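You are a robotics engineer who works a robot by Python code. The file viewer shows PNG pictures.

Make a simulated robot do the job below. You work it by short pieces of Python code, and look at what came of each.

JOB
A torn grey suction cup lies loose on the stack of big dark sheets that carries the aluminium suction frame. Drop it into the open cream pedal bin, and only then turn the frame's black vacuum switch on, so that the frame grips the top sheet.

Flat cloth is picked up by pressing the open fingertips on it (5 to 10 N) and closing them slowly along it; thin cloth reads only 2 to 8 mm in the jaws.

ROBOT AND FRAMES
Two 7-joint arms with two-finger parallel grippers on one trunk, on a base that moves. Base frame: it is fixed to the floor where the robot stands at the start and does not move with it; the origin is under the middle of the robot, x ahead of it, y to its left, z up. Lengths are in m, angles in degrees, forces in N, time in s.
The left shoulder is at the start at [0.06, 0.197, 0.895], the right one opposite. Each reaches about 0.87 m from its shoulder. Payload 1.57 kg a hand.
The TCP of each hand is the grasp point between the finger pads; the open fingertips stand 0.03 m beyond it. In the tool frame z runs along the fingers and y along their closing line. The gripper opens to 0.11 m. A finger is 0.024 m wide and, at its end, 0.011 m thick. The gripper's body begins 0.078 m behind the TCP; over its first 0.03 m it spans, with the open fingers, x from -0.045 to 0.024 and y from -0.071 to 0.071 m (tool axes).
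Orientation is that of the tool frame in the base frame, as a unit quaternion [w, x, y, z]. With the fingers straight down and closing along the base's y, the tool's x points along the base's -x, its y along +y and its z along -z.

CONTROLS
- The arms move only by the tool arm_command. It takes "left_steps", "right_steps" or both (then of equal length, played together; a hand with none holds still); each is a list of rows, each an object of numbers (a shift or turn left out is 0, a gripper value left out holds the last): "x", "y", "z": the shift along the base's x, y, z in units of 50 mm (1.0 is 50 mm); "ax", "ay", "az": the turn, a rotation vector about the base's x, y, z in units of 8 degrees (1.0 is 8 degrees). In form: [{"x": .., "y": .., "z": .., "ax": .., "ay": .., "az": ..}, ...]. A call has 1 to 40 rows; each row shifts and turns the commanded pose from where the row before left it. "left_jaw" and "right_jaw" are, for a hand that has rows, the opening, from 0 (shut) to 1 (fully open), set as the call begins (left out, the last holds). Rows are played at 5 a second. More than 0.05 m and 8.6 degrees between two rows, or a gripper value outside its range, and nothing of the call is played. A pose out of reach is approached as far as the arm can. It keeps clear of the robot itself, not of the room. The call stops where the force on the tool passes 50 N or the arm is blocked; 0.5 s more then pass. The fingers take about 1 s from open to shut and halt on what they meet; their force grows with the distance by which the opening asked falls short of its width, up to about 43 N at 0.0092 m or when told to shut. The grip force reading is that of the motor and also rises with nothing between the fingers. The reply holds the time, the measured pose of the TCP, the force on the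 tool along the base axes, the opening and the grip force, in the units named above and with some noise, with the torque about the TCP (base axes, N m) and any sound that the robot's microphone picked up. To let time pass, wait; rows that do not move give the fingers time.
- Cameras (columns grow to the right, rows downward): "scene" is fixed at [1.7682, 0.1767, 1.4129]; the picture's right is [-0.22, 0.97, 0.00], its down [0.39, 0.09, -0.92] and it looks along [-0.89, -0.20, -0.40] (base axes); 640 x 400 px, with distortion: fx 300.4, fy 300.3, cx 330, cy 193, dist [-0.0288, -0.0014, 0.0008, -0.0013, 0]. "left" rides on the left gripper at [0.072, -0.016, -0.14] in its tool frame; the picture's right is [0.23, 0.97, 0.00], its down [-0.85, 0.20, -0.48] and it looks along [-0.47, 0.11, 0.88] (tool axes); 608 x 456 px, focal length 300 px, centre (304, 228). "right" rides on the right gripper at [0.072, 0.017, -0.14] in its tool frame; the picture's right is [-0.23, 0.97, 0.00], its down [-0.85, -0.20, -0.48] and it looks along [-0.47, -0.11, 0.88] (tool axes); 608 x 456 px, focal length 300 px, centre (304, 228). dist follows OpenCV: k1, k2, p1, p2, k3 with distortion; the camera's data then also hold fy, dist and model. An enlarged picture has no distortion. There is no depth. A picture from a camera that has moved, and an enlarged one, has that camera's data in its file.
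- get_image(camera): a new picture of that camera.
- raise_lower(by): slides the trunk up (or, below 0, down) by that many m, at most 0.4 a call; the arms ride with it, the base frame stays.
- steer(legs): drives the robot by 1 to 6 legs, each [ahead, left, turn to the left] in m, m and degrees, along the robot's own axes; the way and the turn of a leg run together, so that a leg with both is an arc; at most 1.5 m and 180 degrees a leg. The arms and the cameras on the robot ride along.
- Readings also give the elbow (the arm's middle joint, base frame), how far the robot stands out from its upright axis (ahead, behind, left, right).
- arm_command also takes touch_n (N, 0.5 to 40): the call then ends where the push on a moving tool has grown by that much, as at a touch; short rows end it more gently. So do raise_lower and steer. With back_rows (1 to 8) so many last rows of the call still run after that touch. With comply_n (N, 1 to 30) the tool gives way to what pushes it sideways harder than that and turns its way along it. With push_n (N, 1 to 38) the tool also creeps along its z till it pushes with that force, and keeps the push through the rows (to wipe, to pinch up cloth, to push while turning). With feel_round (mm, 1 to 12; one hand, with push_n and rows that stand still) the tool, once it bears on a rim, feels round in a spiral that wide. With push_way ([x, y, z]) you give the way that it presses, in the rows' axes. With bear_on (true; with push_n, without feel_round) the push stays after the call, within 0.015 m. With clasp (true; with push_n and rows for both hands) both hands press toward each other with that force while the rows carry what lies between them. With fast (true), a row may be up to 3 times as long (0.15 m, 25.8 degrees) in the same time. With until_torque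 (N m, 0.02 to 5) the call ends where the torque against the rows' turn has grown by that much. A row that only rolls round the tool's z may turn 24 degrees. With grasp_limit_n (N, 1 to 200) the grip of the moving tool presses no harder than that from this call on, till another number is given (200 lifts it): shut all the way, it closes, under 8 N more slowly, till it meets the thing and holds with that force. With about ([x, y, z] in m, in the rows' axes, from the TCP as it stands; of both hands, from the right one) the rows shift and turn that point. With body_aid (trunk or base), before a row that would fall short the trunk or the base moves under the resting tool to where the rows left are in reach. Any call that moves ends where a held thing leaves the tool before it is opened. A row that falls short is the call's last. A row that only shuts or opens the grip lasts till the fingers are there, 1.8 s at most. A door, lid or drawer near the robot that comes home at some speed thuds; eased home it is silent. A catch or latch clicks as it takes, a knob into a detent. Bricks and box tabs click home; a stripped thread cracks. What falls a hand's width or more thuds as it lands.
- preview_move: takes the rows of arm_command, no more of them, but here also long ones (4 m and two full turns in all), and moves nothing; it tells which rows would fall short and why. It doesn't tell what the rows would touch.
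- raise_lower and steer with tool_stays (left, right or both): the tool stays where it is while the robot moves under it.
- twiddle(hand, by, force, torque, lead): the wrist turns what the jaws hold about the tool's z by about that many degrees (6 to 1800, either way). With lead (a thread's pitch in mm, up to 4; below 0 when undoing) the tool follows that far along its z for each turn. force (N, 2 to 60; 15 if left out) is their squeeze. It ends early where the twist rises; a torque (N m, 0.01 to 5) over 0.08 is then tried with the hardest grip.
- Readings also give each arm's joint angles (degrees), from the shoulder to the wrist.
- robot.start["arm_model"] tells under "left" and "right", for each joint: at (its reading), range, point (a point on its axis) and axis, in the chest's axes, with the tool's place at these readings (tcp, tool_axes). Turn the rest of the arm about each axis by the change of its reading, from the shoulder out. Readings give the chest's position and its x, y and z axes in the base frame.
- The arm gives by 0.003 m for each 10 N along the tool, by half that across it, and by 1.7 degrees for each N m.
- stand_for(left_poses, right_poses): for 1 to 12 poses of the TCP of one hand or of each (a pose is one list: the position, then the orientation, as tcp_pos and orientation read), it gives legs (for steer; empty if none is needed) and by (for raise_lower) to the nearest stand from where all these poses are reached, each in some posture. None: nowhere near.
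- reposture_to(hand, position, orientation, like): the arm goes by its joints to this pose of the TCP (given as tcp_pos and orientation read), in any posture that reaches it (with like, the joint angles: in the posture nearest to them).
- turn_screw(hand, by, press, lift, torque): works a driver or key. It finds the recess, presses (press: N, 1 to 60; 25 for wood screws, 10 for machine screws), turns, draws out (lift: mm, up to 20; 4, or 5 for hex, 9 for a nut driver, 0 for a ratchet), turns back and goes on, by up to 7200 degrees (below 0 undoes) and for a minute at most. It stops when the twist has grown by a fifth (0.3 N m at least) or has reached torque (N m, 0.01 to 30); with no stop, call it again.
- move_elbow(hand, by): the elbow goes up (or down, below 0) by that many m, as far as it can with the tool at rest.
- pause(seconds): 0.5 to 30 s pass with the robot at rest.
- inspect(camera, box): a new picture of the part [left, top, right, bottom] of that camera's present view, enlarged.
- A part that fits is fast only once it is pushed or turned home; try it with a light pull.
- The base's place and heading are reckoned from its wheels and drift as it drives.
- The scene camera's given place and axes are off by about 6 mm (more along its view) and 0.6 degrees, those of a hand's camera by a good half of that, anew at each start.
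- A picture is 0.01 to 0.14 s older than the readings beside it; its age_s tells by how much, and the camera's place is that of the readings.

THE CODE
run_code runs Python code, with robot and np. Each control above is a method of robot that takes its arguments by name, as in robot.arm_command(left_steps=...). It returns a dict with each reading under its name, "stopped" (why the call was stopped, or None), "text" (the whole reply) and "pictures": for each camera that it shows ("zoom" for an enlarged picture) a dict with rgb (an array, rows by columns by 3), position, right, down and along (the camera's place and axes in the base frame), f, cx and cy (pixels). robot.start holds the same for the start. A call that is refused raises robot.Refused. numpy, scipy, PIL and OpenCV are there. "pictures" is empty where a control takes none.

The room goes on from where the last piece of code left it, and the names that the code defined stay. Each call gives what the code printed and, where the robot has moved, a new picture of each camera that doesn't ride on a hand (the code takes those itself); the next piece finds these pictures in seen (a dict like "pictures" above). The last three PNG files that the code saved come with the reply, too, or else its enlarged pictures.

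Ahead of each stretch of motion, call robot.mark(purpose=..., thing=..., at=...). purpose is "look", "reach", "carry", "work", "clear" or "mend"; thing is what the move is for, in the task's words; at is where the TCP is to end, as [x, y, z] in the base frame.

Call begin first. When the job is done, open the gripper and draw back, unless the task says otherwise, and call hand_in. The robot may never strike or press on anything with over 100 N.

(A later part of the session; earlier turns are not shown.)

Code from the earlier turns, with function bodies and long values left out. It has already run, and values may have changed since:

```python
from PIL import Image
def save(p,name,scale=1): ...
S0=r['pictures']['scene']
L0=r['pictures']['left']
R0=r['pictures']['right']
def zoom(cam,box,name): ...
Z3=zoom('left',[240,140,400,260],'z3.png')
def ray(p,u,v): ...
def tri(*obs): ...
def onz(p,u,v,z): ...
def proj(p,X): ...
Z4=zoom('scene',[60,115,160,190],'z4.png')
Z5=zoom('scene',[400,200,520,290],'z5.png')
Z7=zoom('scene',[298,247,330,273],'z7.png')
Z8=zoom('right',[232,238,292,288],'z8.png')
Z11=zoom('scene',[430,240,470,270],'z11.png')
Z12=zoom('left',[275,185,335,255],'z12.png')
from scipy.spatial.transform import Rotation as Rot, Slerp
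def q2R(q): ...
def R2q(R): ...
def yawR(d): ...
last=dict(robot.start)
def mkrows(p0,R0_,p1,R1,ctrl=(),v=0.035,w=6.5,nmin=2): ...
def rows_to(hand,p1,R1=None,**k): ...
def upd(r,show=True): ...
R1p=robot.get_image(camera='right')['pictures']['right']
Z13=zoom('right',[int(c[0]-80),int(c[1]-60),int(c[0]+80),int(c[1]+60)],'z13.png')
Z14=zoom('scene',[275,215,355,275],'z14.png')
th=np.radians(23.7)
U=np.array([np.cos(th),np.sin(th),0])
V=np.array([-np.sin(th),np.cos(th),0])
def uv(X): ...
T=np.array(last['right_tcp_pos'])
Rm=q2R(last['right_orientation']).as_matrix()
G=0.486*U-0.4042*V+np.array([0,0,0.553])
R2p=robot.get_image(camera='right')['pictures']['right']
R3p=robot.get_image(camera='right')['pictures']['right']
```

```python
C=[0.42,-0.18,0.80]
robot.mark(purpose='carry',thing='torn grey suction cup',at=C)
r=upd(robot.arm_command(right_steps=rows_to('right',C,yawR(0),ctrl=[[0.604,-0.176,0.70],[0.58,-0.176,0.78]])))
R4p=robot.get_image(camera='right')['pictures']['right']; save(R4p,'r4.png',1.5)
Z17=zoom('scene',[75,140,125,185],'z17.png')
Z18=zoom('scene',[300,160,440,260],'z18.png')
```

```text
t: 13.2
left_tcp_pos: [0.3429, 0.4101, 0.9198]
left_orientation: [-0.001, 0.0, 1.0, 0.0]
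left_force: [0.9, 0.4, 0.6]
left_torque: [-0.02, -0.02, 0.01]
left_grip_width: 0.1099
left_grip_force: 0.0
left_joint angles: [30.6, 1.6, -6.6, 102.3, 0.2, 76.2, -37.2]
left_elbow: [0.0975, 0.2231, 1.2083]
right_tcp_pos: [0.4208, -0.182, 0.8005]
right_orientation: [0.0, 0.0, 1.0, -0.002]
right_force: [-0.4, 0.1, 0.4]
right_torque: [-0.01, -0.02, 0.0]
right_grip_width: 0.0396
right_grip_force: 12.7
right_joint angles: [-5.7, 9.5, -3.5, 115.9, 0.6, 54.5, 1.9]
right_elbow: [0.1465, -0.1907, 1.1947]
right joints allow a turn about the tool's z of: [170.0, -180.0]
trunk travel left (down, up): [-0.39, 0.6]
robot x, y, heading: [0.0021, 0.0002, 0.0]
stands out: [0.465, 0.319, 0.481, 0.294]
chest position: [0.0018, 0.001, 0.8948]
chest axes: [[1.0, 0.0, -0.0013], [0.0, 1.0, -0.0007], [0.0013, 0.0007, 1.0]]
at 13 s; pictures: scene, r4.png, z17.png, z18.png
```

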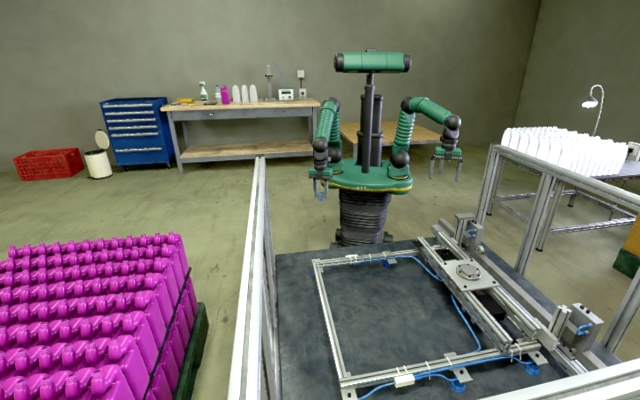

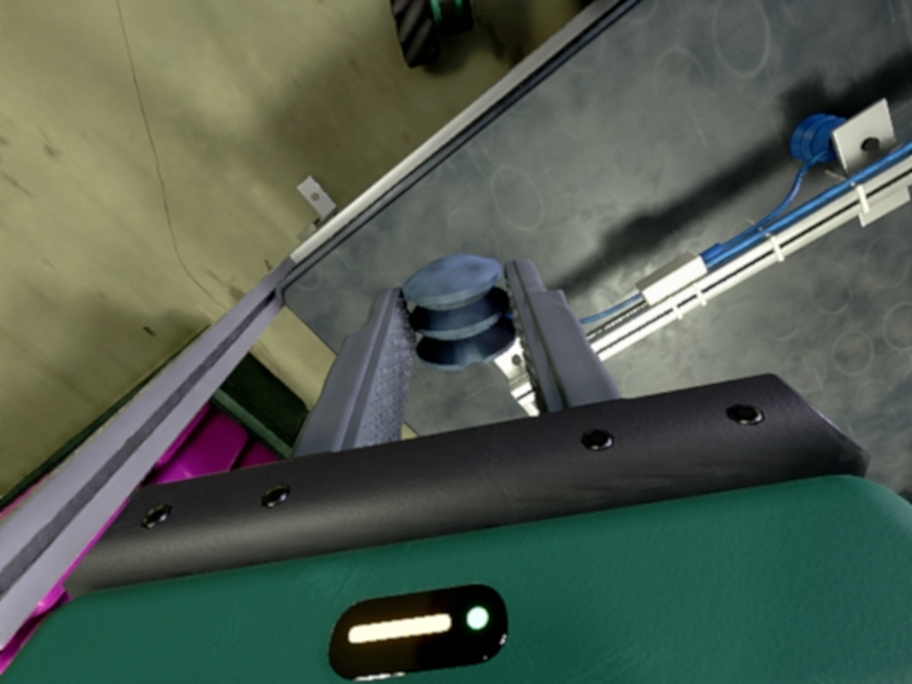

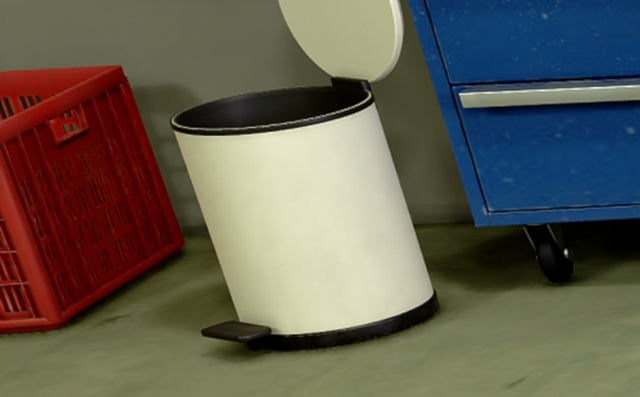

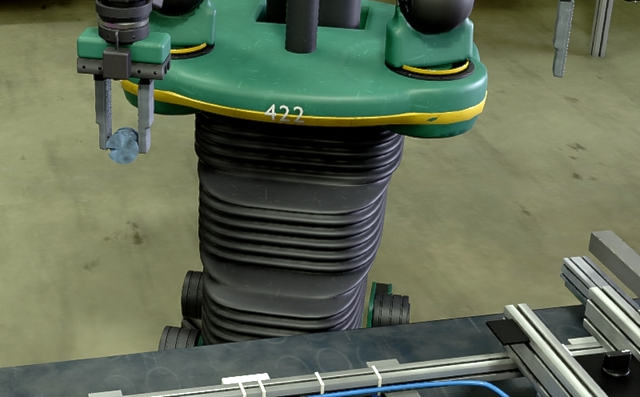

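```python
from scipy.optimize import least_squares
top=[(171,122),(200,131),(250,130),(300,122),(345,110),(373,96),(320,86),(260,91),(200,105)]
bot=[(255,349),(300,350),(350,344),(400,331),(430,319),(439,307)]
def res(x):
    cx,cy,rr,h=x
    o=[]
    a=np.linspace(0,2*np.pi,720)
    for pts,z in ((top,h),(bot,0)):
        c=np.array([proj(Z17,[cx+rr*np.cos(t),cy+rr*np.sin(t),z]) for t in a])
        o+=[np.min(np.linalg.norm(c-np.array(p),axis=1)) for p in pts]
    return o
s=least_squares(res,[-1.23,-3.7,0.125,0.35],diff_step=1e-3); print(s.x,np.round(s.fun,1)); BIN=np.array([s.x[0],s.x[1],s.x[3]]); print(uv(BIN))
print('pedal',uv(onz(Z17,203,330,0.035)),'hinge',uv(onz(Z17,350,88,BIN[2])),'cart corner',uv(onz(Z17,476,226,0.12)),'wall',uv(onz(Z17,440,224,0)))
for p in ((180,233),(100,237),(10,247)): print('hidden up to',uv(onz(S0,*p,0)))
print('wood pallet',uv(onz(S0,441,140,0.14)),uv(onz(S0,385,145,0.14)))
print('wheel',onz(R4p,275,40,0.05))
print('cup check',proj(Z18,np.array(last['right_tcp_pos'])+[0.013,0,-0.0165]))
def sim(pose,legs,n=10):
    x,y,h=pose; out=[]
    for a,l,t in legs:
        for i in range(n):
            hm=np.radians(h+t/n/2); x+=(a*np.cos(hm)-l*np.sin(hm))/n; y+=(a*np.sin(hm)+l*np.cos(hm))/n; h+=t/n; out.append((x,y,h))
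    return np.array(out)
```

```text
[-1.2154 -3.6803  0.1229  0.3442] [0.8 0.4 1.  0.1 1.2 0.3 0.2 0.9 0.3 1.5 0.9 0.8 1.1 0.4 0.2]
[-2.5921 -2.8814  0.3442]
pedal [-2.4902 -3.0162  0.035 ] hinge [-2.6931 -2.8232  0.3442] cart corner [-2.6724 -2.6975  0.12  ] wall [-3.1009 -2.963   0.    ]
hidden up to [-0.8389 -1.4432  0.    ]
hidden up to [-0.8959 -2.1336  0.    ]
hidden up to [-0.8572 -2.8344  0.    ]
wood pallet [-3.0829  2.3668  0.14  ] [-2.9259  1.258   0.14  ]
wheel [ 0.2802 -0.2242  0.05  ]
cup check [121.0318 146.2682]
at 13 s; pictures: none, as the robot has not moved
```

```python
print(tri((R0,226,75),(R4p,274,45)))
for z in (0,0.07,0.14): print(z,onz(R4p,274,45,z),onz(L0,130,11,z),uv(onz(L0,130,11,z)))
L1=robot.get_image(camera='left')['pictures']['left']; save(L1,'l1.png',1.5)
Z19=zoom('left',[40,0,240,100],'z19.png')
print('left post',uv(onz(L0,500,150,0)),uv(onz(L0,500,150,0.44)), uv(onz(S0,493,145,1.0)))
goal=-1.99*U-2.764*V; gh=-150+23.7
def legs_of(x): return [[-0.32,-0.14,0],[x[0],x[1],-88],[x[2],0,0],[x[3],x[4],gh+88]]
def rs(x):
    P=sim((0.002,0,0),legs_of(x)); m=-0.95*U-0.25*V
    return [P[19,0]-m[0],P[19,1]-m[1],10*(P[-1,0]-goal[0]),10*(P[-1,1]-goal[1]),x[2]-1.45,5*x[4]]
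s=least_squares(rs,[0,-0.6,1.4,1.3,0]); legs=np.round(legs_of(s.x),3); print(legs)
for p in sim((0.002,0,0),legs)[1::2]: print(uv(np.array([p[0],p[1],p[2]-23.7])))
```

```text
(array([ 0.2874, -0.2308,  0.0411]), [0.002098823187040674, 0.0020988231870406045])
0 [ 0.2867 -0.2333  0.    ] [ 0.2526 -0.1276  0.    ] [ 0.18   -0.2183  0.    ]
0.07 [ 0.2914 -0.2281  0.07  ] [ 0.2539 -0.0932  0.07  ] [ 0.195  -0.1874  0.07  ]
0.14 [ 0.296 -0.223  0.14 ] [ 0.2552 -0.0588  0.14  ] [ 0.21   -0.1564  0.14  ]
left post [0.7928 0.8817 0.    ] [0.6328 0.6199 0.44  ] [0.2937 0.6236 1.    ]
[[ -0.32   -0.14    0.   ]
 [  0.328  -0.555 -88.   ]
 [  1.558   0.      0.   ]
 [  1.13    0.013 -38.3  ]]
[ -0.068   -0.0007 -23.7   ]
[ -0.1379  -0.0006 -23.7   ]
[ -0.2077  -0.0005 -23.7   ]
[ -0.2776  -0.0005 -23.7   ]
[ -0.3475  -0.0004 -23.7   ]
[ -0.3518  -0.1289 -41.3   ]
[ -0.3947  -0.25   -58.9   ]
[ -0.4723  -0.3525 -76.5   ]
[ -0.5772  -0.4268 -94.1   ]
[  -0.6997   -0.4658 -111.7   ]
[  -0.8149   -0.7554 -111.7   ]
[  -0.9301   -1.0449 -111.7   ]
[  -1.0453   -1.3344 -111.7   ]
[  -1.1606   -1.6239 -111.7   ]
[  -1.2758   -1.9134 -111.7   ]
[  -1.3708   -2.1184 -119.36  ]
[  -1.4922   -2.3088 -127.02  ]
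[  -1.638    -2.4814 -134.68  ]
[  -1.8055   -2.633  -142.34  ]
[  -1.9917   -2.7609 -150.    ]
at 13 s; pictures: l1.png, z19.png
```

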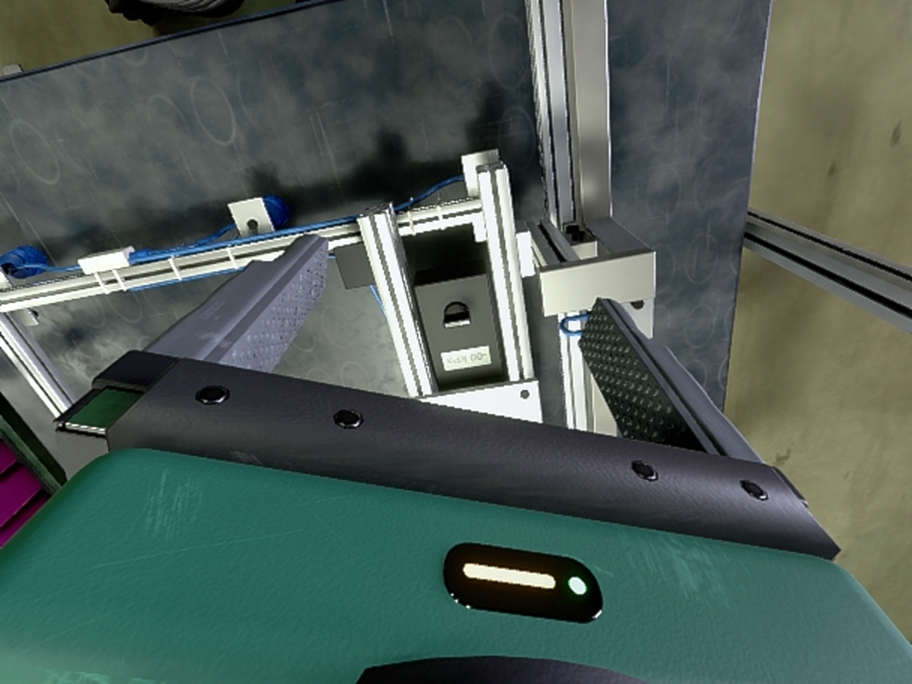

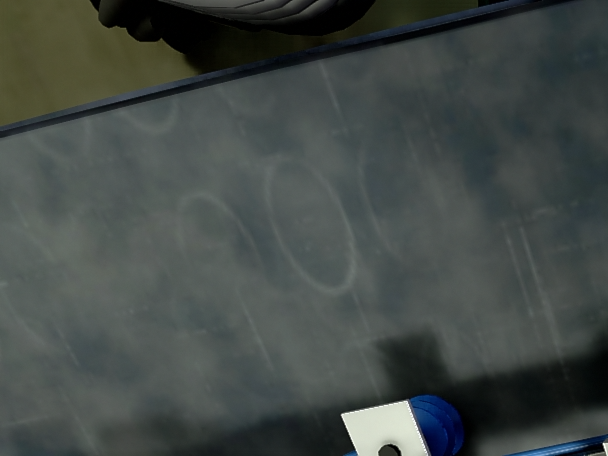

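```python
robot.mark(purpose='carry',thing='torn grey suction cup',at=[float(BIN[0]),float(BIN[1]),0.36])
legs=[[-0.41,-0.18,0],[0.17,-0.55,-84]]
print(sim((0.002,0,0),legs)[-1])
r=upd(robot.steer(legs=legs))
save(robot.get_image(camera='right')['pictures']['right'],'r5.png')
save(robot.get_image(camera='left')['pictures']['left'],'l5.png')
```

```text
[ -0.6288  -0.6574 -84.    ]
t: 19.8
left_tcp_pos: [-0.1929, -0.9582, 0.9206]
left_orientation: [-0.001, 0.655, 0.756, 0.0]
left_force: [-1.0, -0.3, 0.3]
left_torque: [0.0, -0.02, -0.01]
left_grip_width: 0.1099
left_grip_force: 0.1
left_joint angles: [30.6, 1.5, -6.6, 102.3, 0.2, 76.2, -37.2]
left_elbow: [-0.4118, -0.74, 1.2059]
right_tcp_pos: [-0.7655, -1.1192, 0.7991]
right_orientation: [-0.002, 0.654, 0.756, 0.001]
right_force: [-0.8, -0.1, -0.3]
right_torque: [0.0, 0.0, 0.02]
right_grip_width: 0.0396
right_grip_force: 13.1
right_joint angles: [-5.7, 9.7, -3.5, 115.8, 0.6, 54.6, 1.8]
right_elbow: [-0.8169, -0.8497, 1.1932]
trunk travel left (down, up): [-0.39, 0.6]
robot x, y, heading: [-0.6459, -0.6751, -81.9]
stands out: [0.466, 0.318, 0.481, 0.303]
chest position: [-0.6458, -0.6779, 0.8952]
chest axes: [[0.1429, -0.9897, -0.0017], [0.9897, 0.1429, -0.0004], [0.0007, -0.0016, 1.0]]
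cut short: leg 2
at 20 s; pictures: scene, r5.png, l5.png
```

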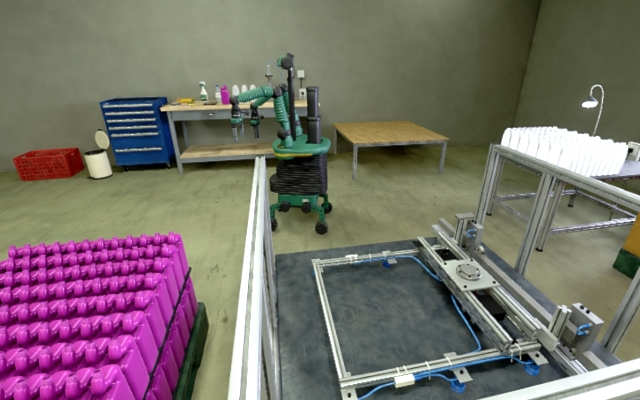

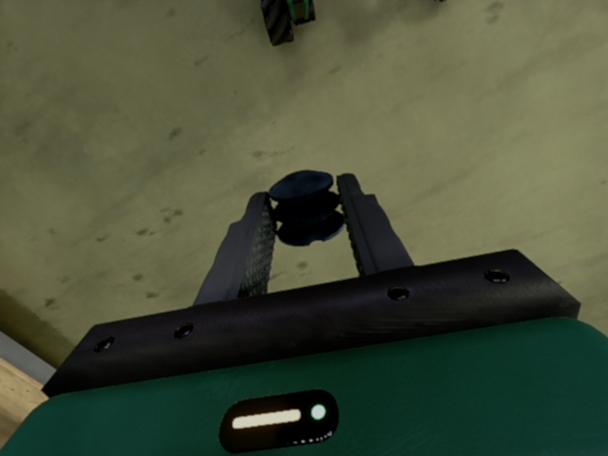

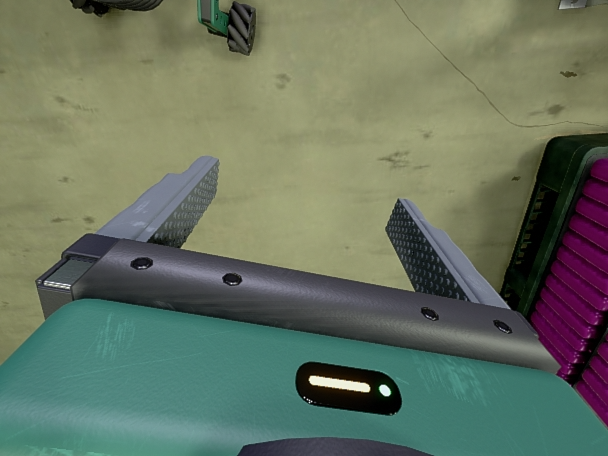

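```python
print(r['stopped'])
p0=last['robot x, y, heading']; goal=-1.97*U-2.75*V
def legs_of(x): return [[x[0],0,x[1]],[x[0],0,gh-p0[2]-x[1]]]
s=least_squares(lambda x:sim(p0,legs_of(x))[-1,:2]-goal[:2],[1.35,-10]); legs=np.round(legs_of(s.x),3).tolist(); print(legs)
P=sim(p0,legs)
for p in P[1::2]: print(uv(np.array([p[0],p[1],p[2]-23.7])))
bench=-2.45*U-1.84*V; clr=np.min(np.linalg.norm(P[:,:2]-bench[:2],axis=1)); print(clr)
assert clr>0.7 and legs[0][0]<1.5
r=upd(robot.steer(legs=legs))
R6p=robot.get_image(camera='right')['pictures']['right']; save(R6p,'r6.png',1.5)
L6p=robot.get_image(camera='left')['pictures']['left']; save(L6p,'l6.png',1.5)
Z20=zoom('scene',[20,60,220,210],'z20.png')
```

```text
None
[[1.362, 0.0, 3.39], [1.362, 0.0, -47.79]]
[  -0.9345   -0.6213 -104.922 ]
[  -1.0031   -0.885  -104.244 ]
[  -1.0685   -1.1494 -103.566 ]
[  -1.1309   -1.4146 -102.888 ]
[  -1.19     -1.6804 -102.21  ]
[  -1.2696   -1.9407 -111.768 ]
[  -1.3912   -2.1842 -121.326 ]
[  -1.5516   -2.4041 -130.884 ]
[  -1.7462   -2.5943 -140.442 ]
[  -1.9698   -2.7495 -150.    ]
1.0267261606464257
t: 33.0
left_tcp_pos: [-0.5665, -3.855, 0.9191]
left_orientation: [-0.001, 0.889, 0.458, -0.001]
left_force: [0.5, 0.4, 0.4]
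left_torque: [-0.02, 0.02, 0.0]
left_grip_width: 0.1099
left_grip_force: 0.0
left_joint angles: [30.6, 1.5, -6.6, 102.3, 0.2, 76.2, -37.2]
left_elbow: [-0.5737, -3.5434, 1.2063]
right_tcp_pos: [-1.0917, -3.5745, 0.8007]
right_orientation: [-0.001, 0.889, 0.459, 0.0]
right_force: [0.4, 0.3, -0.7]
right_torque: [-0.01, 0.04, 0.01]
right_grip_width: 0.0396
right_grip_force: 12.4
right_joint angles: [-5.7, 9.6, -3.5, 115.9, 0.6, 54.6, 1.8]
right_elbow: [-0.9399, -3.346, 1.1948]
trunk travel left (down, up): [-0.39, 0.6]
robot x, y, heading: [-0.7004, -3.3358, -125.7]
stands out: [0.465, 0.323, 0.481, 0.292]
chest position: [-0.7007, -3.3401, 0.8953]
chest axes: [[-0.5814, -0.8136, -0.0011], [0.8136, -0.5814, -0.0006], [-0.0001, -0.0013, 1.0]]
cut short: leg 2
at 33 s; pictures: scene, r6.png, l6.png, z20.png
```

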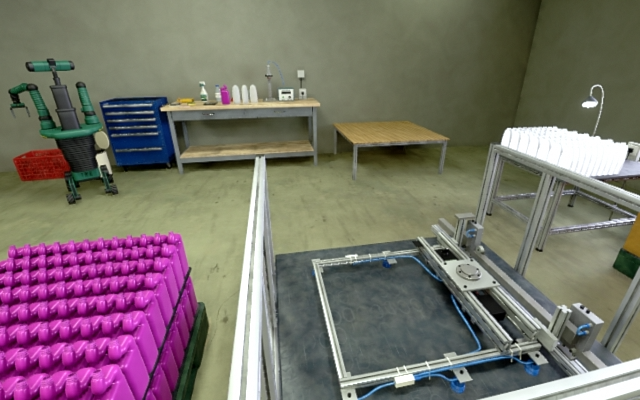

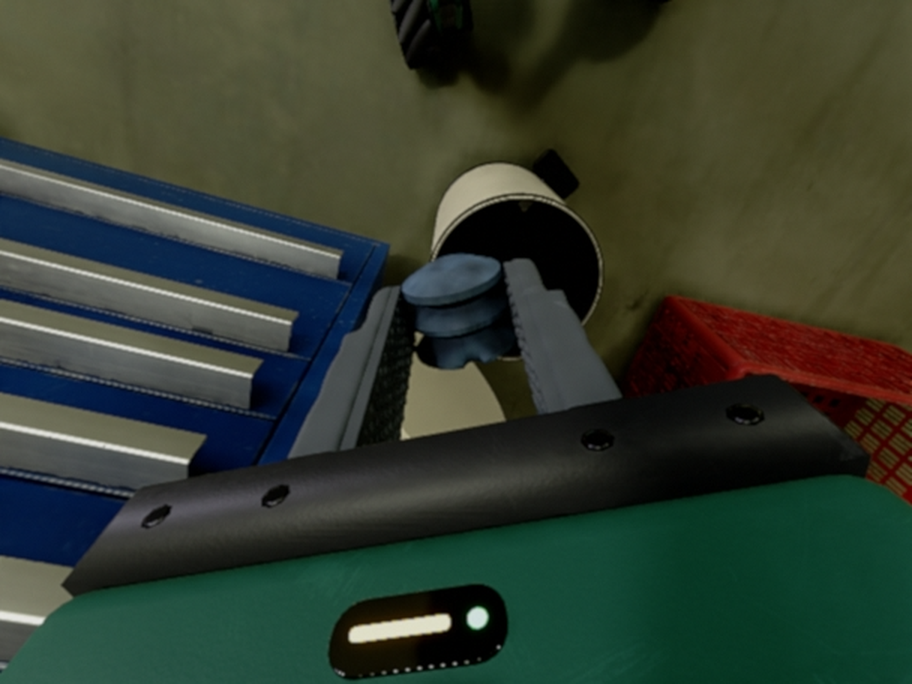

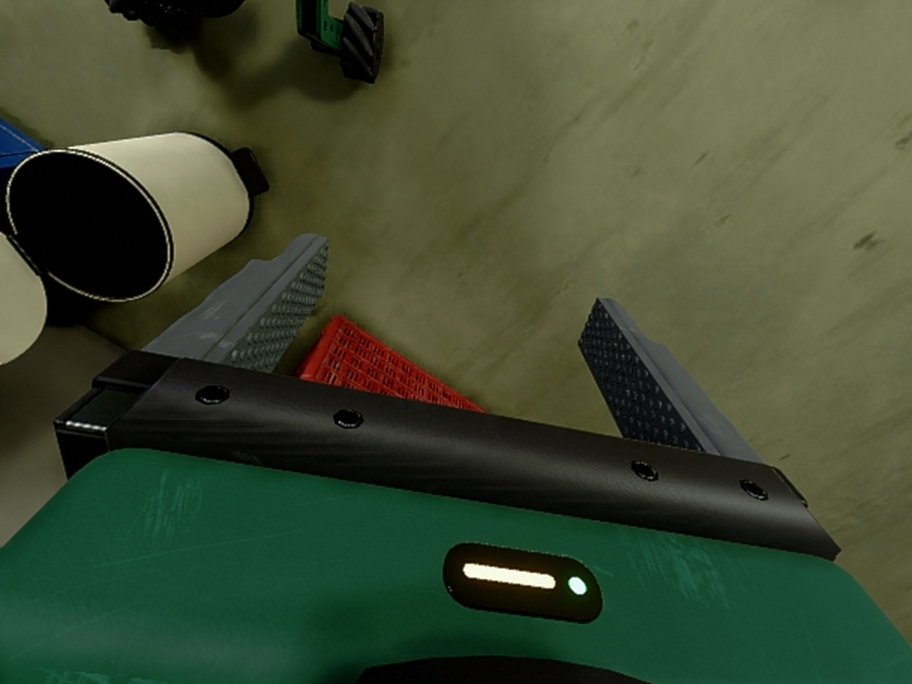

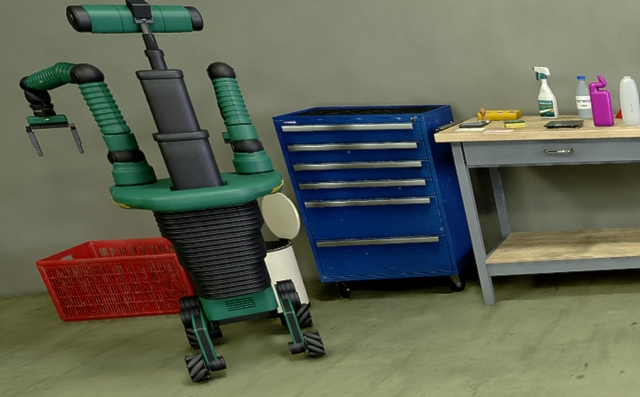

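```python
rr_=np.array([(440,238),(468,208),(515,194),(560,204),(592,235),(604,272),(595,308),(515,360)])/1.5
ll_=np.array([(7,195),(22,160),(60,148),(110,161),(155,202),(173,250),(160,287),(120,301),(70,288)])/1.5
def res(x):
    cx,cy,rr,h=x; o=[]
    for p,pts in ((R6p,rr_),(L6p,ll_)):
        o+=[np.linalg.norm(onz(p,*q,h)[:2]-[cx,cy])-rr for q in pts]
    return o
s=least_squares(res,[-1.2,-3.7,0.123,0.344]); print(s.x,np.round(s.fun,4))
B=np.array([s.x[0],s.x[1],s.x[3]])
def rob(X):
    x,y,h=last['robot x, y, heading']; return Rot.from_euler('z',-h,degrees=True).apply(np.array(X)-[x,y,0])
print('bin',rob(B)); print('hinge',rob(onz(L6p,25/1.5,255/1.5,B[2]+0.01)))
print('cart corner',rob(onz(R6p,389/1.5,244/1.5,0.12)))
print('lid top',tri((Z20,279,193),(R6p,290,330)))
hd=last['robot x, y, heading'][2]; Rh=Rot.from_euler('z',hd,degrees=True)
D=B+Rh.apply([-0.012,0.015,0]); D[2]=B[2]-0.01
print(D,rob(D))
T=np.array(last['right_tcp_pos'])
rows=rows_to('right',D,yawR(hd),ctrl=[[D[0],D[1],0.72],[D[0],D[1],0.6]])
print(len(rows),robot.preview_move(right_steps=rows)['text'])
Z21=zoom('left',[0,80,200,250],'z21.png')
```

```text
[-1.156  -3.7407  0.1243  0.34  ] [-0.0019 -0.0006 -0.0023 -0.0028 -0.0024  0.0019  0.0025  0.0035  0.0006
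  0.0019  0.0012  0.0029  0.0014  0.0005 -0.001  -0.0038 -0.0016]
bin [ 0.5946 -0.1337  0.34  ]
hinge [ 0.6554 -0.2393  0.35  ]
cart corner [ 0.5561 -0.3376  0.12  ]
lid top (array([-1.4117, -3.7678,  0.5548]), [0.0430809112636418, 0.043080911263641816])
[-1.1368 -3.7397  0.33  ] [ 0.5826 -0.1187  0.33  ]
24 every row is in reach
at 33 s; pictures: scene, z21.png
```

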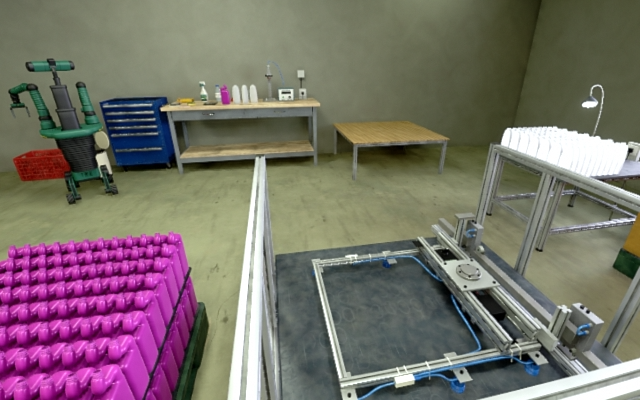

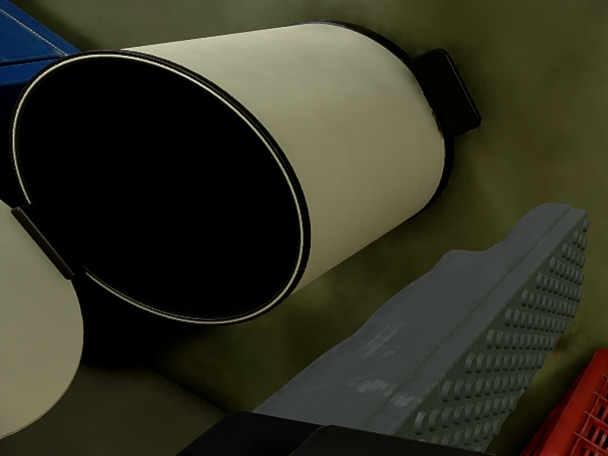

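```python
D[2]=0.34
robot.mark(purpose='carry',thing='torn grey suction cup',at=D.tolist())
rows=rows_to('right',D,yawR(hd),ctrl=[[D[0],D[1],0.72],[D[0],D[1],0.6]],v=0.042)
r=upd(robot.arm_command(right_steps=rows)); print(r['stopped'])
R7p=robot.get_image(camera='right')['pictures']['right']; save(R7p,'r7.png',1.5)
L7p=robot.get_image(camera='left')['pictures']['left']; save(L7p,'l7.png',1.5)
```

```text
t: 37.2
left_tcp_pos: [-0.5665, -3.8554, 0.9187]
left_orientation: [-0.001, 0.889, 0.458, -0.001]
left_force: [-0.2, 0.4, -0.7]
left_torque: [-0.03, 0.0, 0.02]
left_grip_width: 0.1099
left_grip_force: 0.2
left_joint angles: [30.6, 1.4, -6.6, 102.4, 0.2, 76.2, -37.3]
left_elbow: [-0.5737, -3.5434, 1.2063]
right_tcp_pos: [-1.1367, -3.7406, 0.3394]
right_orientation: [-0.002, 0.889, 0.459, 0.001]
right_force: [0.9, -0.3, -0.4]
right_torque: [0.01, 0.03, 0.01]
right_grip_width: 0.0396
right_grip_force: 12.8
right_joint angles: [-8.7, 102.4, -1.3, 36.5, 1.8, 41.3, 7.6]
right_elbow: [-1.0281, -3.5374, 0.7935]
right joints allow a turn about the tool's z of: [180.0, -190.0]
trunk travel left (down, up): [-0.39, 0.6]
robot x, y, heading: [-0.7002, -3.3355, -125.6]
stands out: [0.63, 0.323, 0.481, 0.292]
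chest position: [-0.7, -3.3405, 0.894]
chest axes: [[-0.5813, -0.8137, -0.0023], [0.8137, -0.5813, -0.0009], [-0.0006, -0.0024, 1.0]]
None
at 37 s; pictures: scene, r7.png, l7.png
```

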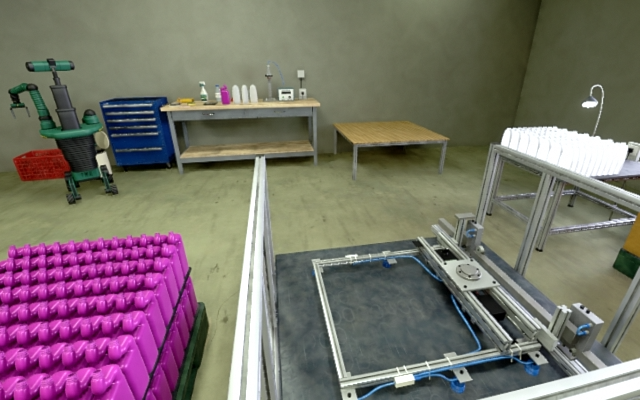

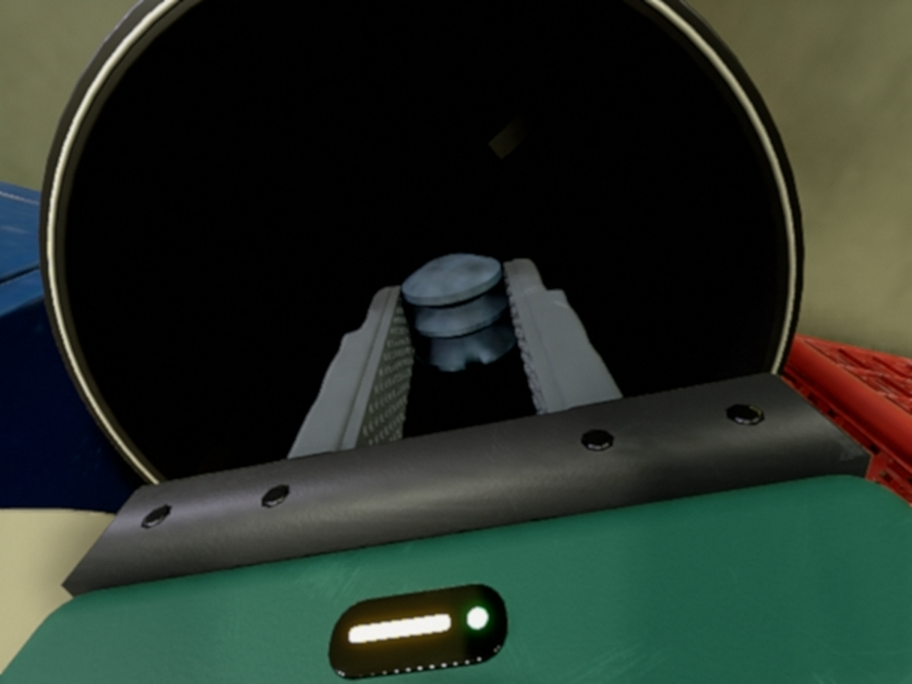

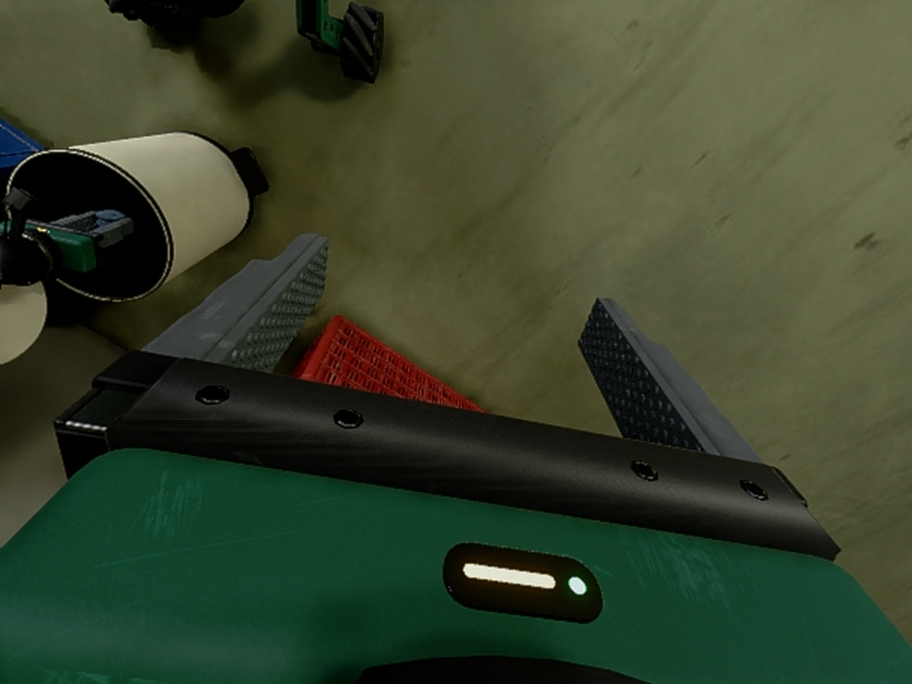

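```python
robot.mark(purpose='clear',thing='torn grey suction cup',at=D.tolist())
r=upd(robot.arm_command(right_steps=[{}],right_jaw=1.0)); print(r['stopped'])
R8p=robot.get_image(camera='right')['pictures']['right']; save(R8p,'r8.png',1.5)
```

```text
t: 38.1
left_tcp_pos: [-0.5664, -3.8554, 0.9187]
left_orientation: [-0.001, 0.889, 0.458, -0.001]
left_force: [-0.7, 1.2, 0.5]
left_mean force: [0.25, -0.19, -0.11]
left_torque: [0.0, 0.01, -0.01]
left_grip_width: 0.1099
left_grip_force: 0.1
left_joint angles: [30.6, 1.4, -6.6, 102.4, 0.2, 76.2, -37.3]
left_elbow: [-0.5737, -3.5434, 1.2063]
right_tcp_pos: [-1.1376, -3.74, 0.3392]
right_orientation: [-0.002, 0.89, 0.455, 0.002]
right_force: [-0.4, 0.9, 0.5]
right_mean force: [-0.33, 0.1, 0.0]
right_torque: [0.0, -0.02, 0.03]
right_grip_width: 0.1099
right_grip_force: 0.2
right_joint angles: [-8.7, 102.3, -1.3, 36.5, 1.9, 41.2, 7.8]
right_elbow: [-1.0312, -3.5332, 0.7927]
right joints allow a turn about the tool's z of: [180.0, -190.0]
trunk travel left (down, up): [-0.39, 0.6]
robot x, y, heading: [-0.7002, -3.3355, -125.6]
stands out: [0.63, 0.323, 0.481, 0.292]
chest position: [-0.6999, -3.3404, 0.894]
chest axes: [[-0.5813, -0.8137, -0.0022], [0.8137, -0.5813, -0.0009], [-0.0006, -0.0023, 1.0]]
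heard: thud
None
at 38 s; pictures: scene, r8.png
```

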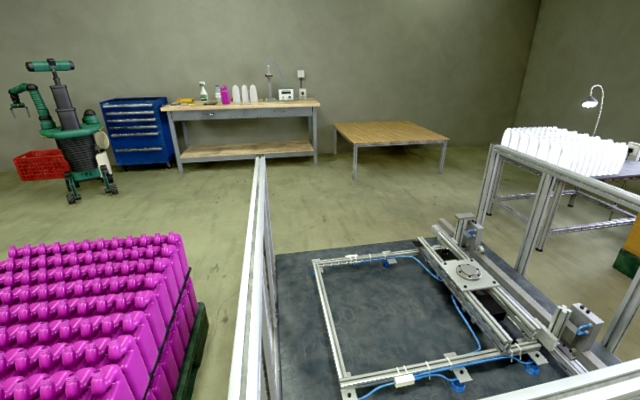

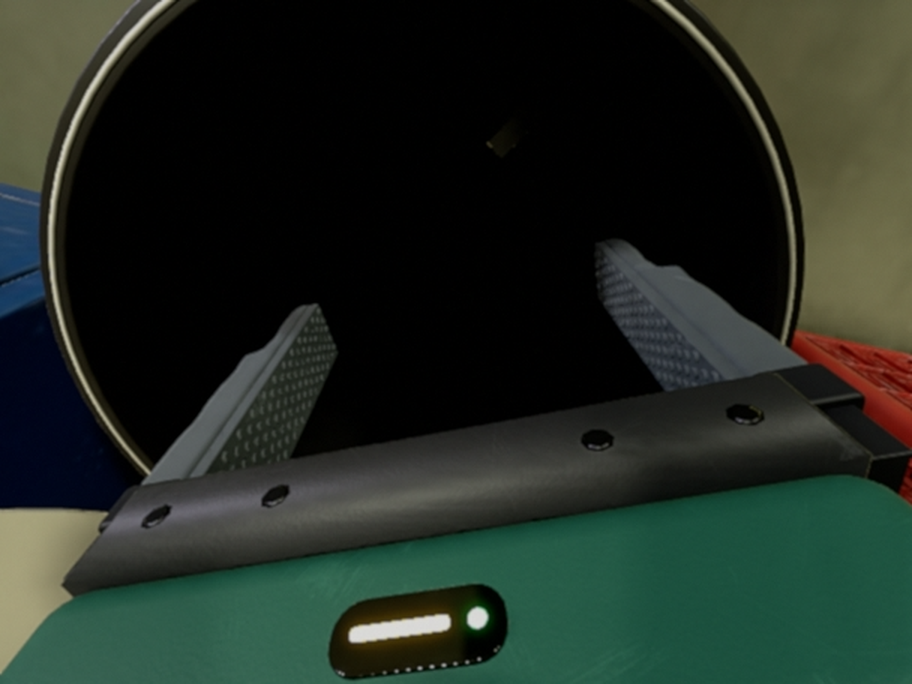

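```python
c=proj(R8p,[B[0],B[1],0.03]); print(c)
acc=[]
for i in range(4):
    p=robot.inspect(camera='right',box=[int(c[0]-110),int(c[1]-90),int(c[0]+110),int(c[1]+75)])['pictures']['zoom']; acc.append(p['rgb'].astype(float))
a=np.mean(acc,0); print(a.mean(),a.max())
Image.fromarray((255*np.clip(a/max(np.percentile(a,99.7),1),0,1)**0.6).astype(np.uint8)).save('bin_in.png')
save(Z3,'z3b.png',2); save(Z5,'z5b.png',2)
for n,a,b in (('knob end mark',(Z11,296,111),(Z12,357,188)),('knob end other',(Z11,213,120),(Z12,245,205)),('plate corner R',(Z11,173,300),(L0,408/1.5,397/1.5)),('disp corner',(Z11,400,257),(Z12,436,295)),('disp corner2',(Z11,245,277),(Z12,233,328)),('Tpost near R',(Z5,293,62),(Z3,455,157)),('Tpost far R',(Z5,308,78),(Z3,468,267)),('beamR end in',(Z5,150,160),(L0,389/1.5,206/1.5)),('beamL end in',(Z5,219,143),(L0,479/1.5,168/1.5))):
    X,e=tri(a,b); print(n,uv(X),np.round(e,4))
```

```text
[295.6872 133.6326]
2.5607554728377964 154.25
knob end mark [0.6271 0.2247 0.6032] [0.0007 0.0007]
knob end other [0.6263 0.1941 0.6025] [0.0019 0.0019]
plate corner R [0.7175 0.129  0.5997] [0.003 0.003]
disp corner [0.6784 0.2395 0.5743] [0.0007 0.0007]
disp corner2 [0.6785 0.1802 0.5739] [0.0011 0.0011]
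Tpost near R [0.5342 0.2917 0.7315] [0.0007 0.0007]
Tpost far R [0.5705 0.2902 0.7311] [0.003 0.003]
beamR end in [0.489  0.1632 0.5897] [0.0027 0.0027]
beamL end in [0.4702 0.2604 0.5913] [0.0016 0.0016]
at 38 s; pictures: bin_in.png, z3b.png, z5b.png
```

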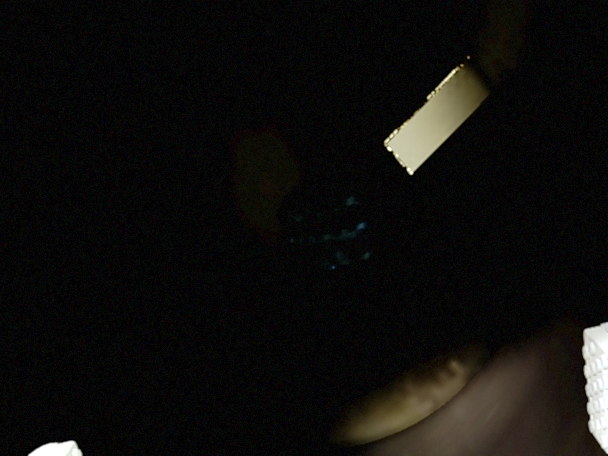

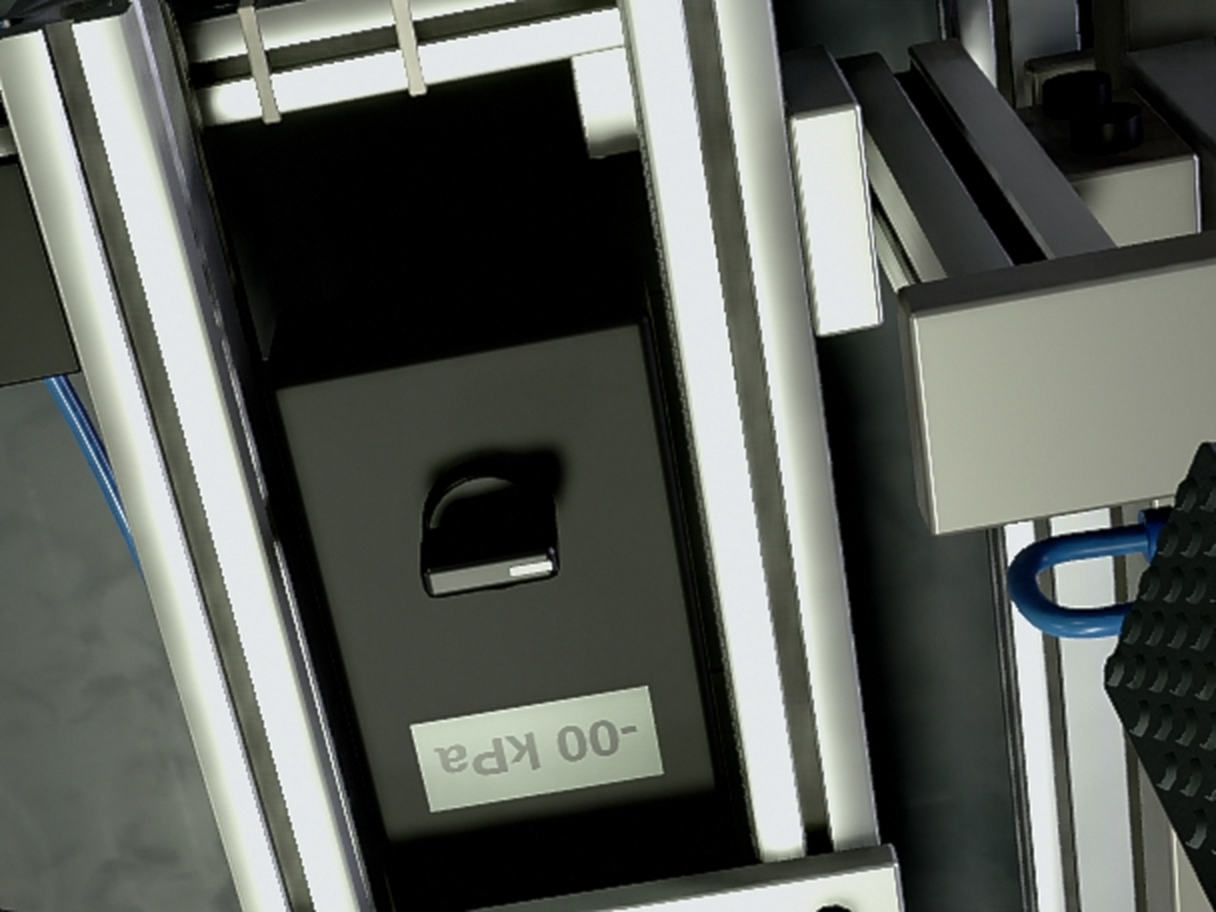

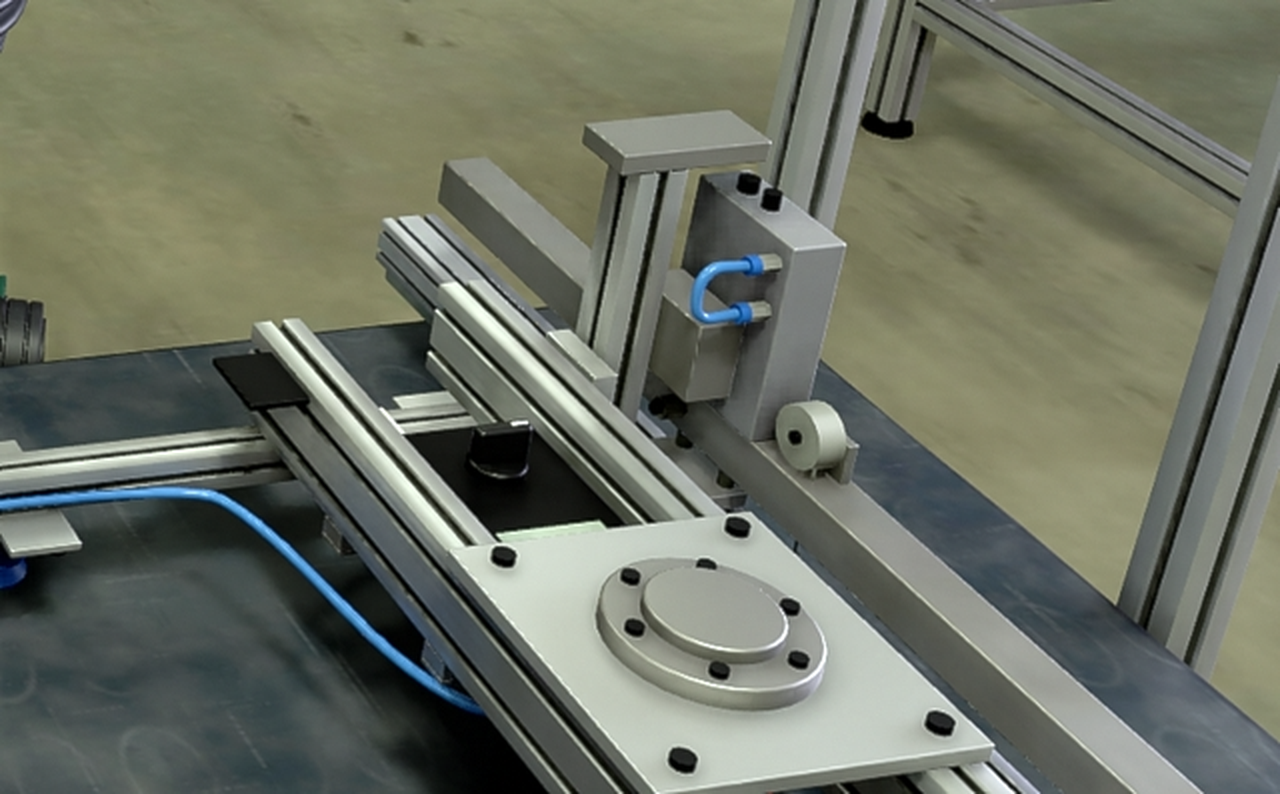

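```python
x,y,hd=last['robot x, y, heading']; Rh=Rot.from_euler('z',hd,degrees=True); O=np.array([x,y,0])
C=O+Rh.apply([0.37,-0.16,0.82])
robot.mark(purpose='clear',thing='cream pedal bin',at=C.tolist())
T=np.array(last['right_tcp_pos'])
r=upd(robot.arm_command(right_steps=rows_to('right',C,yawR(hd),ctrl=[[T[0],T[1],0.55],O+Rh.apply([0.54,-0.12,0.72])],v=0.045))); print(r['stopped'])
R9p=robot.get_image(camera='right')['pictures']['right']; save(R9p,'r9.png',1.5)
p0=last['robot x, y, heading']; goal=-0.33*U+0.0*V; gh=-20+23.7
def legs_of(x): return [[-0.45,-0.27,-70],[0.33,-0.33,-62],[x[0],0,0],[x[1],x[2],gh-360-p0[2]+132]]
s=least_squares(lambda x:np.r_[sim(p0,legs_of(x))[-1,:2]-goal[:2],0.05*(x[0]-1.4)],[1.35,1,0.2]); legs=np.round(legs_of(s.x),3).tolist(); print(legs)
P=sim(p0,legs)
for p in P[1::2]:
    Rr=Rot.from_euler('z',p[2],degrees=True); o=np.array([p[0],p[1],0])
    print(uv(np.array([p[0],p[1],p[2]-23.7])),uv(o+Rr.apply([0.39,0.48,0]))[:2],uv(o+Rr.apply([0.42,-0.23,0]))[:2])
print('bar end',uv(onz(Z5,232,80,0.56)),uv(onz(Z5,232,80,0.62)),uv(onz(Z5,203,109,0.54)))
print(proj(Z20,[x,y,0.0]),proj(Z20,np.array(last['left_tcp_pos'])-[0,0,0.03]))
```

```text
t: 42.4
left_tcp_pos: [-0.5666, -3.8553, 0.9188]
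left_orientation: [-0.001, 0.889, 0.458, -0.001]
left_force: [0.1, -0.1, 0.5]
left_torque: [0.0, -0.04, 0.01]
left_grip_width: 0.1099
left_grip_force: 0.1
left_joint angles: [30.5, 1.6, -6.6, 102.3, 0.2, 76.2, -37.2]
left_elbow: [-0.5741, -3.5475, 1.2043]
right_tcp_pos: [-1.0449, -3.5426, 0.8204]
right_orientation: [0.003, 0.888, 0.46, -0.004]
right_force: [-0.6, -0.8, 0.3]
right_torque: [0.05, 0.0, 0.03]
right_grip_width: 0.1099
right_grip_force: 0.1
right_joint angles: [-8.7, -1.3, -2.2, 124.9, 0.0, 55.9, 6.3]
right_elbow: [-0.9095, -3.2982, 1.2074]
right joints allow a turn about the tool's z of: [160.0, -170.0]
trunk travel left (down, up): [-0.39, 0.6]
robot x, y, heading: [-0.7002, -3.3355, -125.6]
stands out: [0.412, 0.324, 0.481, 0.292]
chest position: [-0.7016, -3.3392, 0.8935]
chest axes: [[-0.5814, -0.8136, -0.0013], [0.8136, -0.5814, -0.0007], [-0.0002, -0.0015, 1.0]]
None
[[-0.45, -0.27, -70.0], [0.33, -0.33, -62.0], [1.4, 0.0, 0.0], [1.17, 0.353, -98.7]]
[  -1.9213   -2.6873 -163.3   ] [-2.1569 -3.2591] [-2.3896 -2.5877]
[  -1.8418   -2.619  -177.3   ] [-2.2087 -3.1169] [-2.2722 -2.4091]
[  -1.7482   -2.572  -191.3   ] [-2.2247 -2.9663] [-2.115  -2.2642]
[  -1.646   -2.549 -205.3  ] [-2.2037 -2.8163] [-1.9274 -2.1616]
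[  -1.5412   -2.5515 -219.3   ] [-2.147  -2.6759] [-1.7206 -2.1075]
[  -1.5404   -2.4583 -231.7   ] [-2.1588 -2.4497] [-1.6202 -1.9861]
[  -1.5196   -2.3674 -244.1   ] [-2.1217 -2.2263] [-1.4962 -1.8892]
[  -1.4798   -2.2832 -256.5   ] [-2.0376 -2.016 ] [-1.3542 -1.8211]
[  -1.4228   -2.2094 -268.9   ] [-1.9102 -1.8287] [-1.2009 -1.7851]
[  -1.3513   -2.1497 -281.3   ] [-1.7455 -1.6732] [-1.0434 -1.7829]
[  -1.2964   -1.8751 -281.3   ] [-1.6907 -1.3986] [-0.9886 -1.5083]
[  -1.2415   -1.6005 -281.3   ] [-1.6358 -1.124 ] [-0.9337 -1.2337]
[  -1.1867   -1.3259 -281.3   ] [-1.581  -0.8494] [-0.8788 -0.9591]
[  -1.1318   -1.0514 -281.3   ] [-1.5261 -0.5749] [-0.824  -0.6846]
[  -1.0769   -0.7768 -281.3   ] [-1.4712 -0.3003] [-0.7691 -0.41  ]
[  -1.0583   -0.534  -301.04  ] [-1.2685  0.0477] [-0.6447 -0.2927]
[  -0.9588   -0.3117 -320.78  ] [-0.9602  0.3067] [-0.488  -0.2244]
[  -0.7901   -0.1362 -340.52  ] [-0.5825  0.4464] [-0.3174 -0.2129]
[  -0.572    -0.0279 -360.26  ] [-0.1798  0.4503] [-0.153  -0.2598]
[  -0.3301    0.0003 -380.    ] [0.2005 0.318 ] [-0.0141 -0.3594]
bar end [0.2757 0.3909 0.56  ] [0.3752 0.3248 0.62  ] [0.3096 0.3327 0.54  ]
[241.6007 354.6343] [ 35.795  157.1915]
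at 42 s; pictures: scene, r9.png
```

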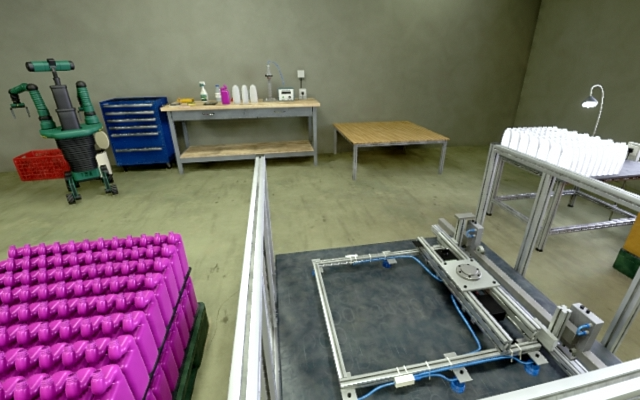

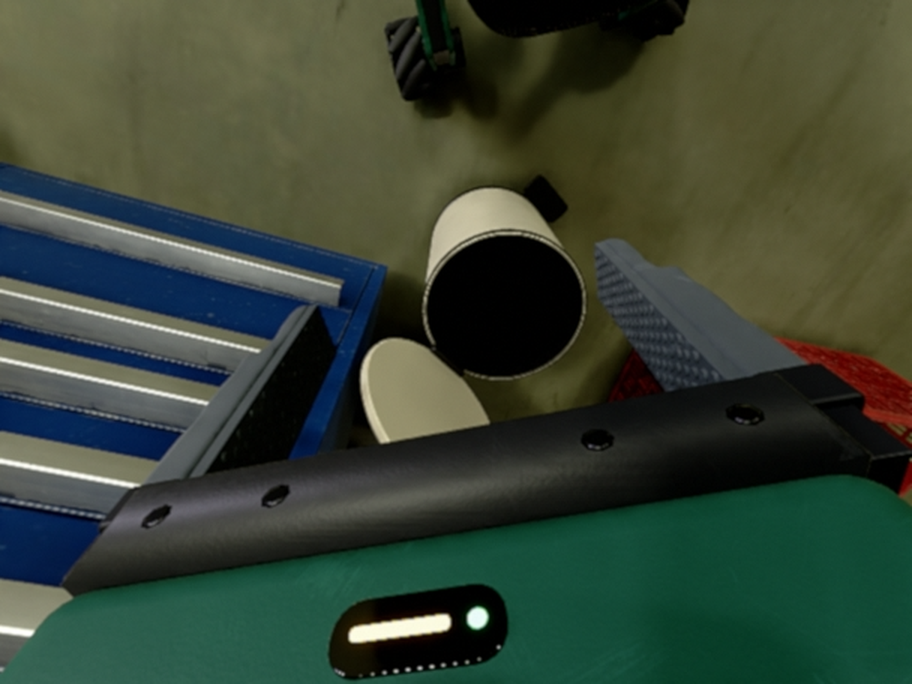

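```python
K0=0.6267*U+0.2095*V+np.array([0,0,0.603])
robot.mark(purpose='reach',thing='black vacuum switch',at=[float(K0[0]),float(K0[1]),0.615])
r=upd(robot.steer(legs=legs)); print(r['stopped'])
R10=robot.get_image(camera='right')['pictures']['right']; save(R10,'r10.png',1.5)
L10=robot.get_image(camera='left')['pictures']['left']; save(L10,'l10.png',1.5)
Z22=zoom('scene',[300,110,500,260],'z22.png')
```

```text
t: 61.0
left_tcp_pos: [-0.1209, 0.3532, 0.9204]
left_orientation: [-0.001, -0.058, 0.998, -0.001]
left_force: [0.4, 0.2, 0.6]
left_torque: [0.02, 0.01, -0.02]
left_grip_width: 0.1099
left_grip_force: 0.1
left_joint angles: [30.6, 1.5, -6.6, 102.3, 0.2, 76.2, -37.2]
left_elbow: [-0.3472, 0.1389, 1.2069]
right_tcp_pos: [-0.0332, -0.2117, 0.8207]
right_orientation: [0.003, -0.059, 0.998, 0.0]
right_force: [-0.4, 0.6, -0.1]
right_torque: [0.0, -0.04, -0.03]
right_grip_width: 0.1099
right_grip_force: 0.1
right_joint angles: [-8.7, -1.3, -2.2, 124.9, 0.0, 55.9, 6.3]
right_elbow: [-0.3054, -0.2784, 1.2061]
trunk travel left (down, up): [-0.39, 0.6]
robot x, y, heading: [-0.413, -0.0951, 6.7]
stands out: [0.411, 0.316, 0.482, 0.288]
chest position: [-0.4142, -0.0928, 0.8944]
chest axes: [[0.9935, 0.1141, -0.001], [-0.1141, 0.9935, -0.0011], [0.0008, 0.0012, 1.0]]
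cut short: leg 1, 2, 4
None
at 61 s; pictures: scene, r10.png, l10.png, z22.png
```

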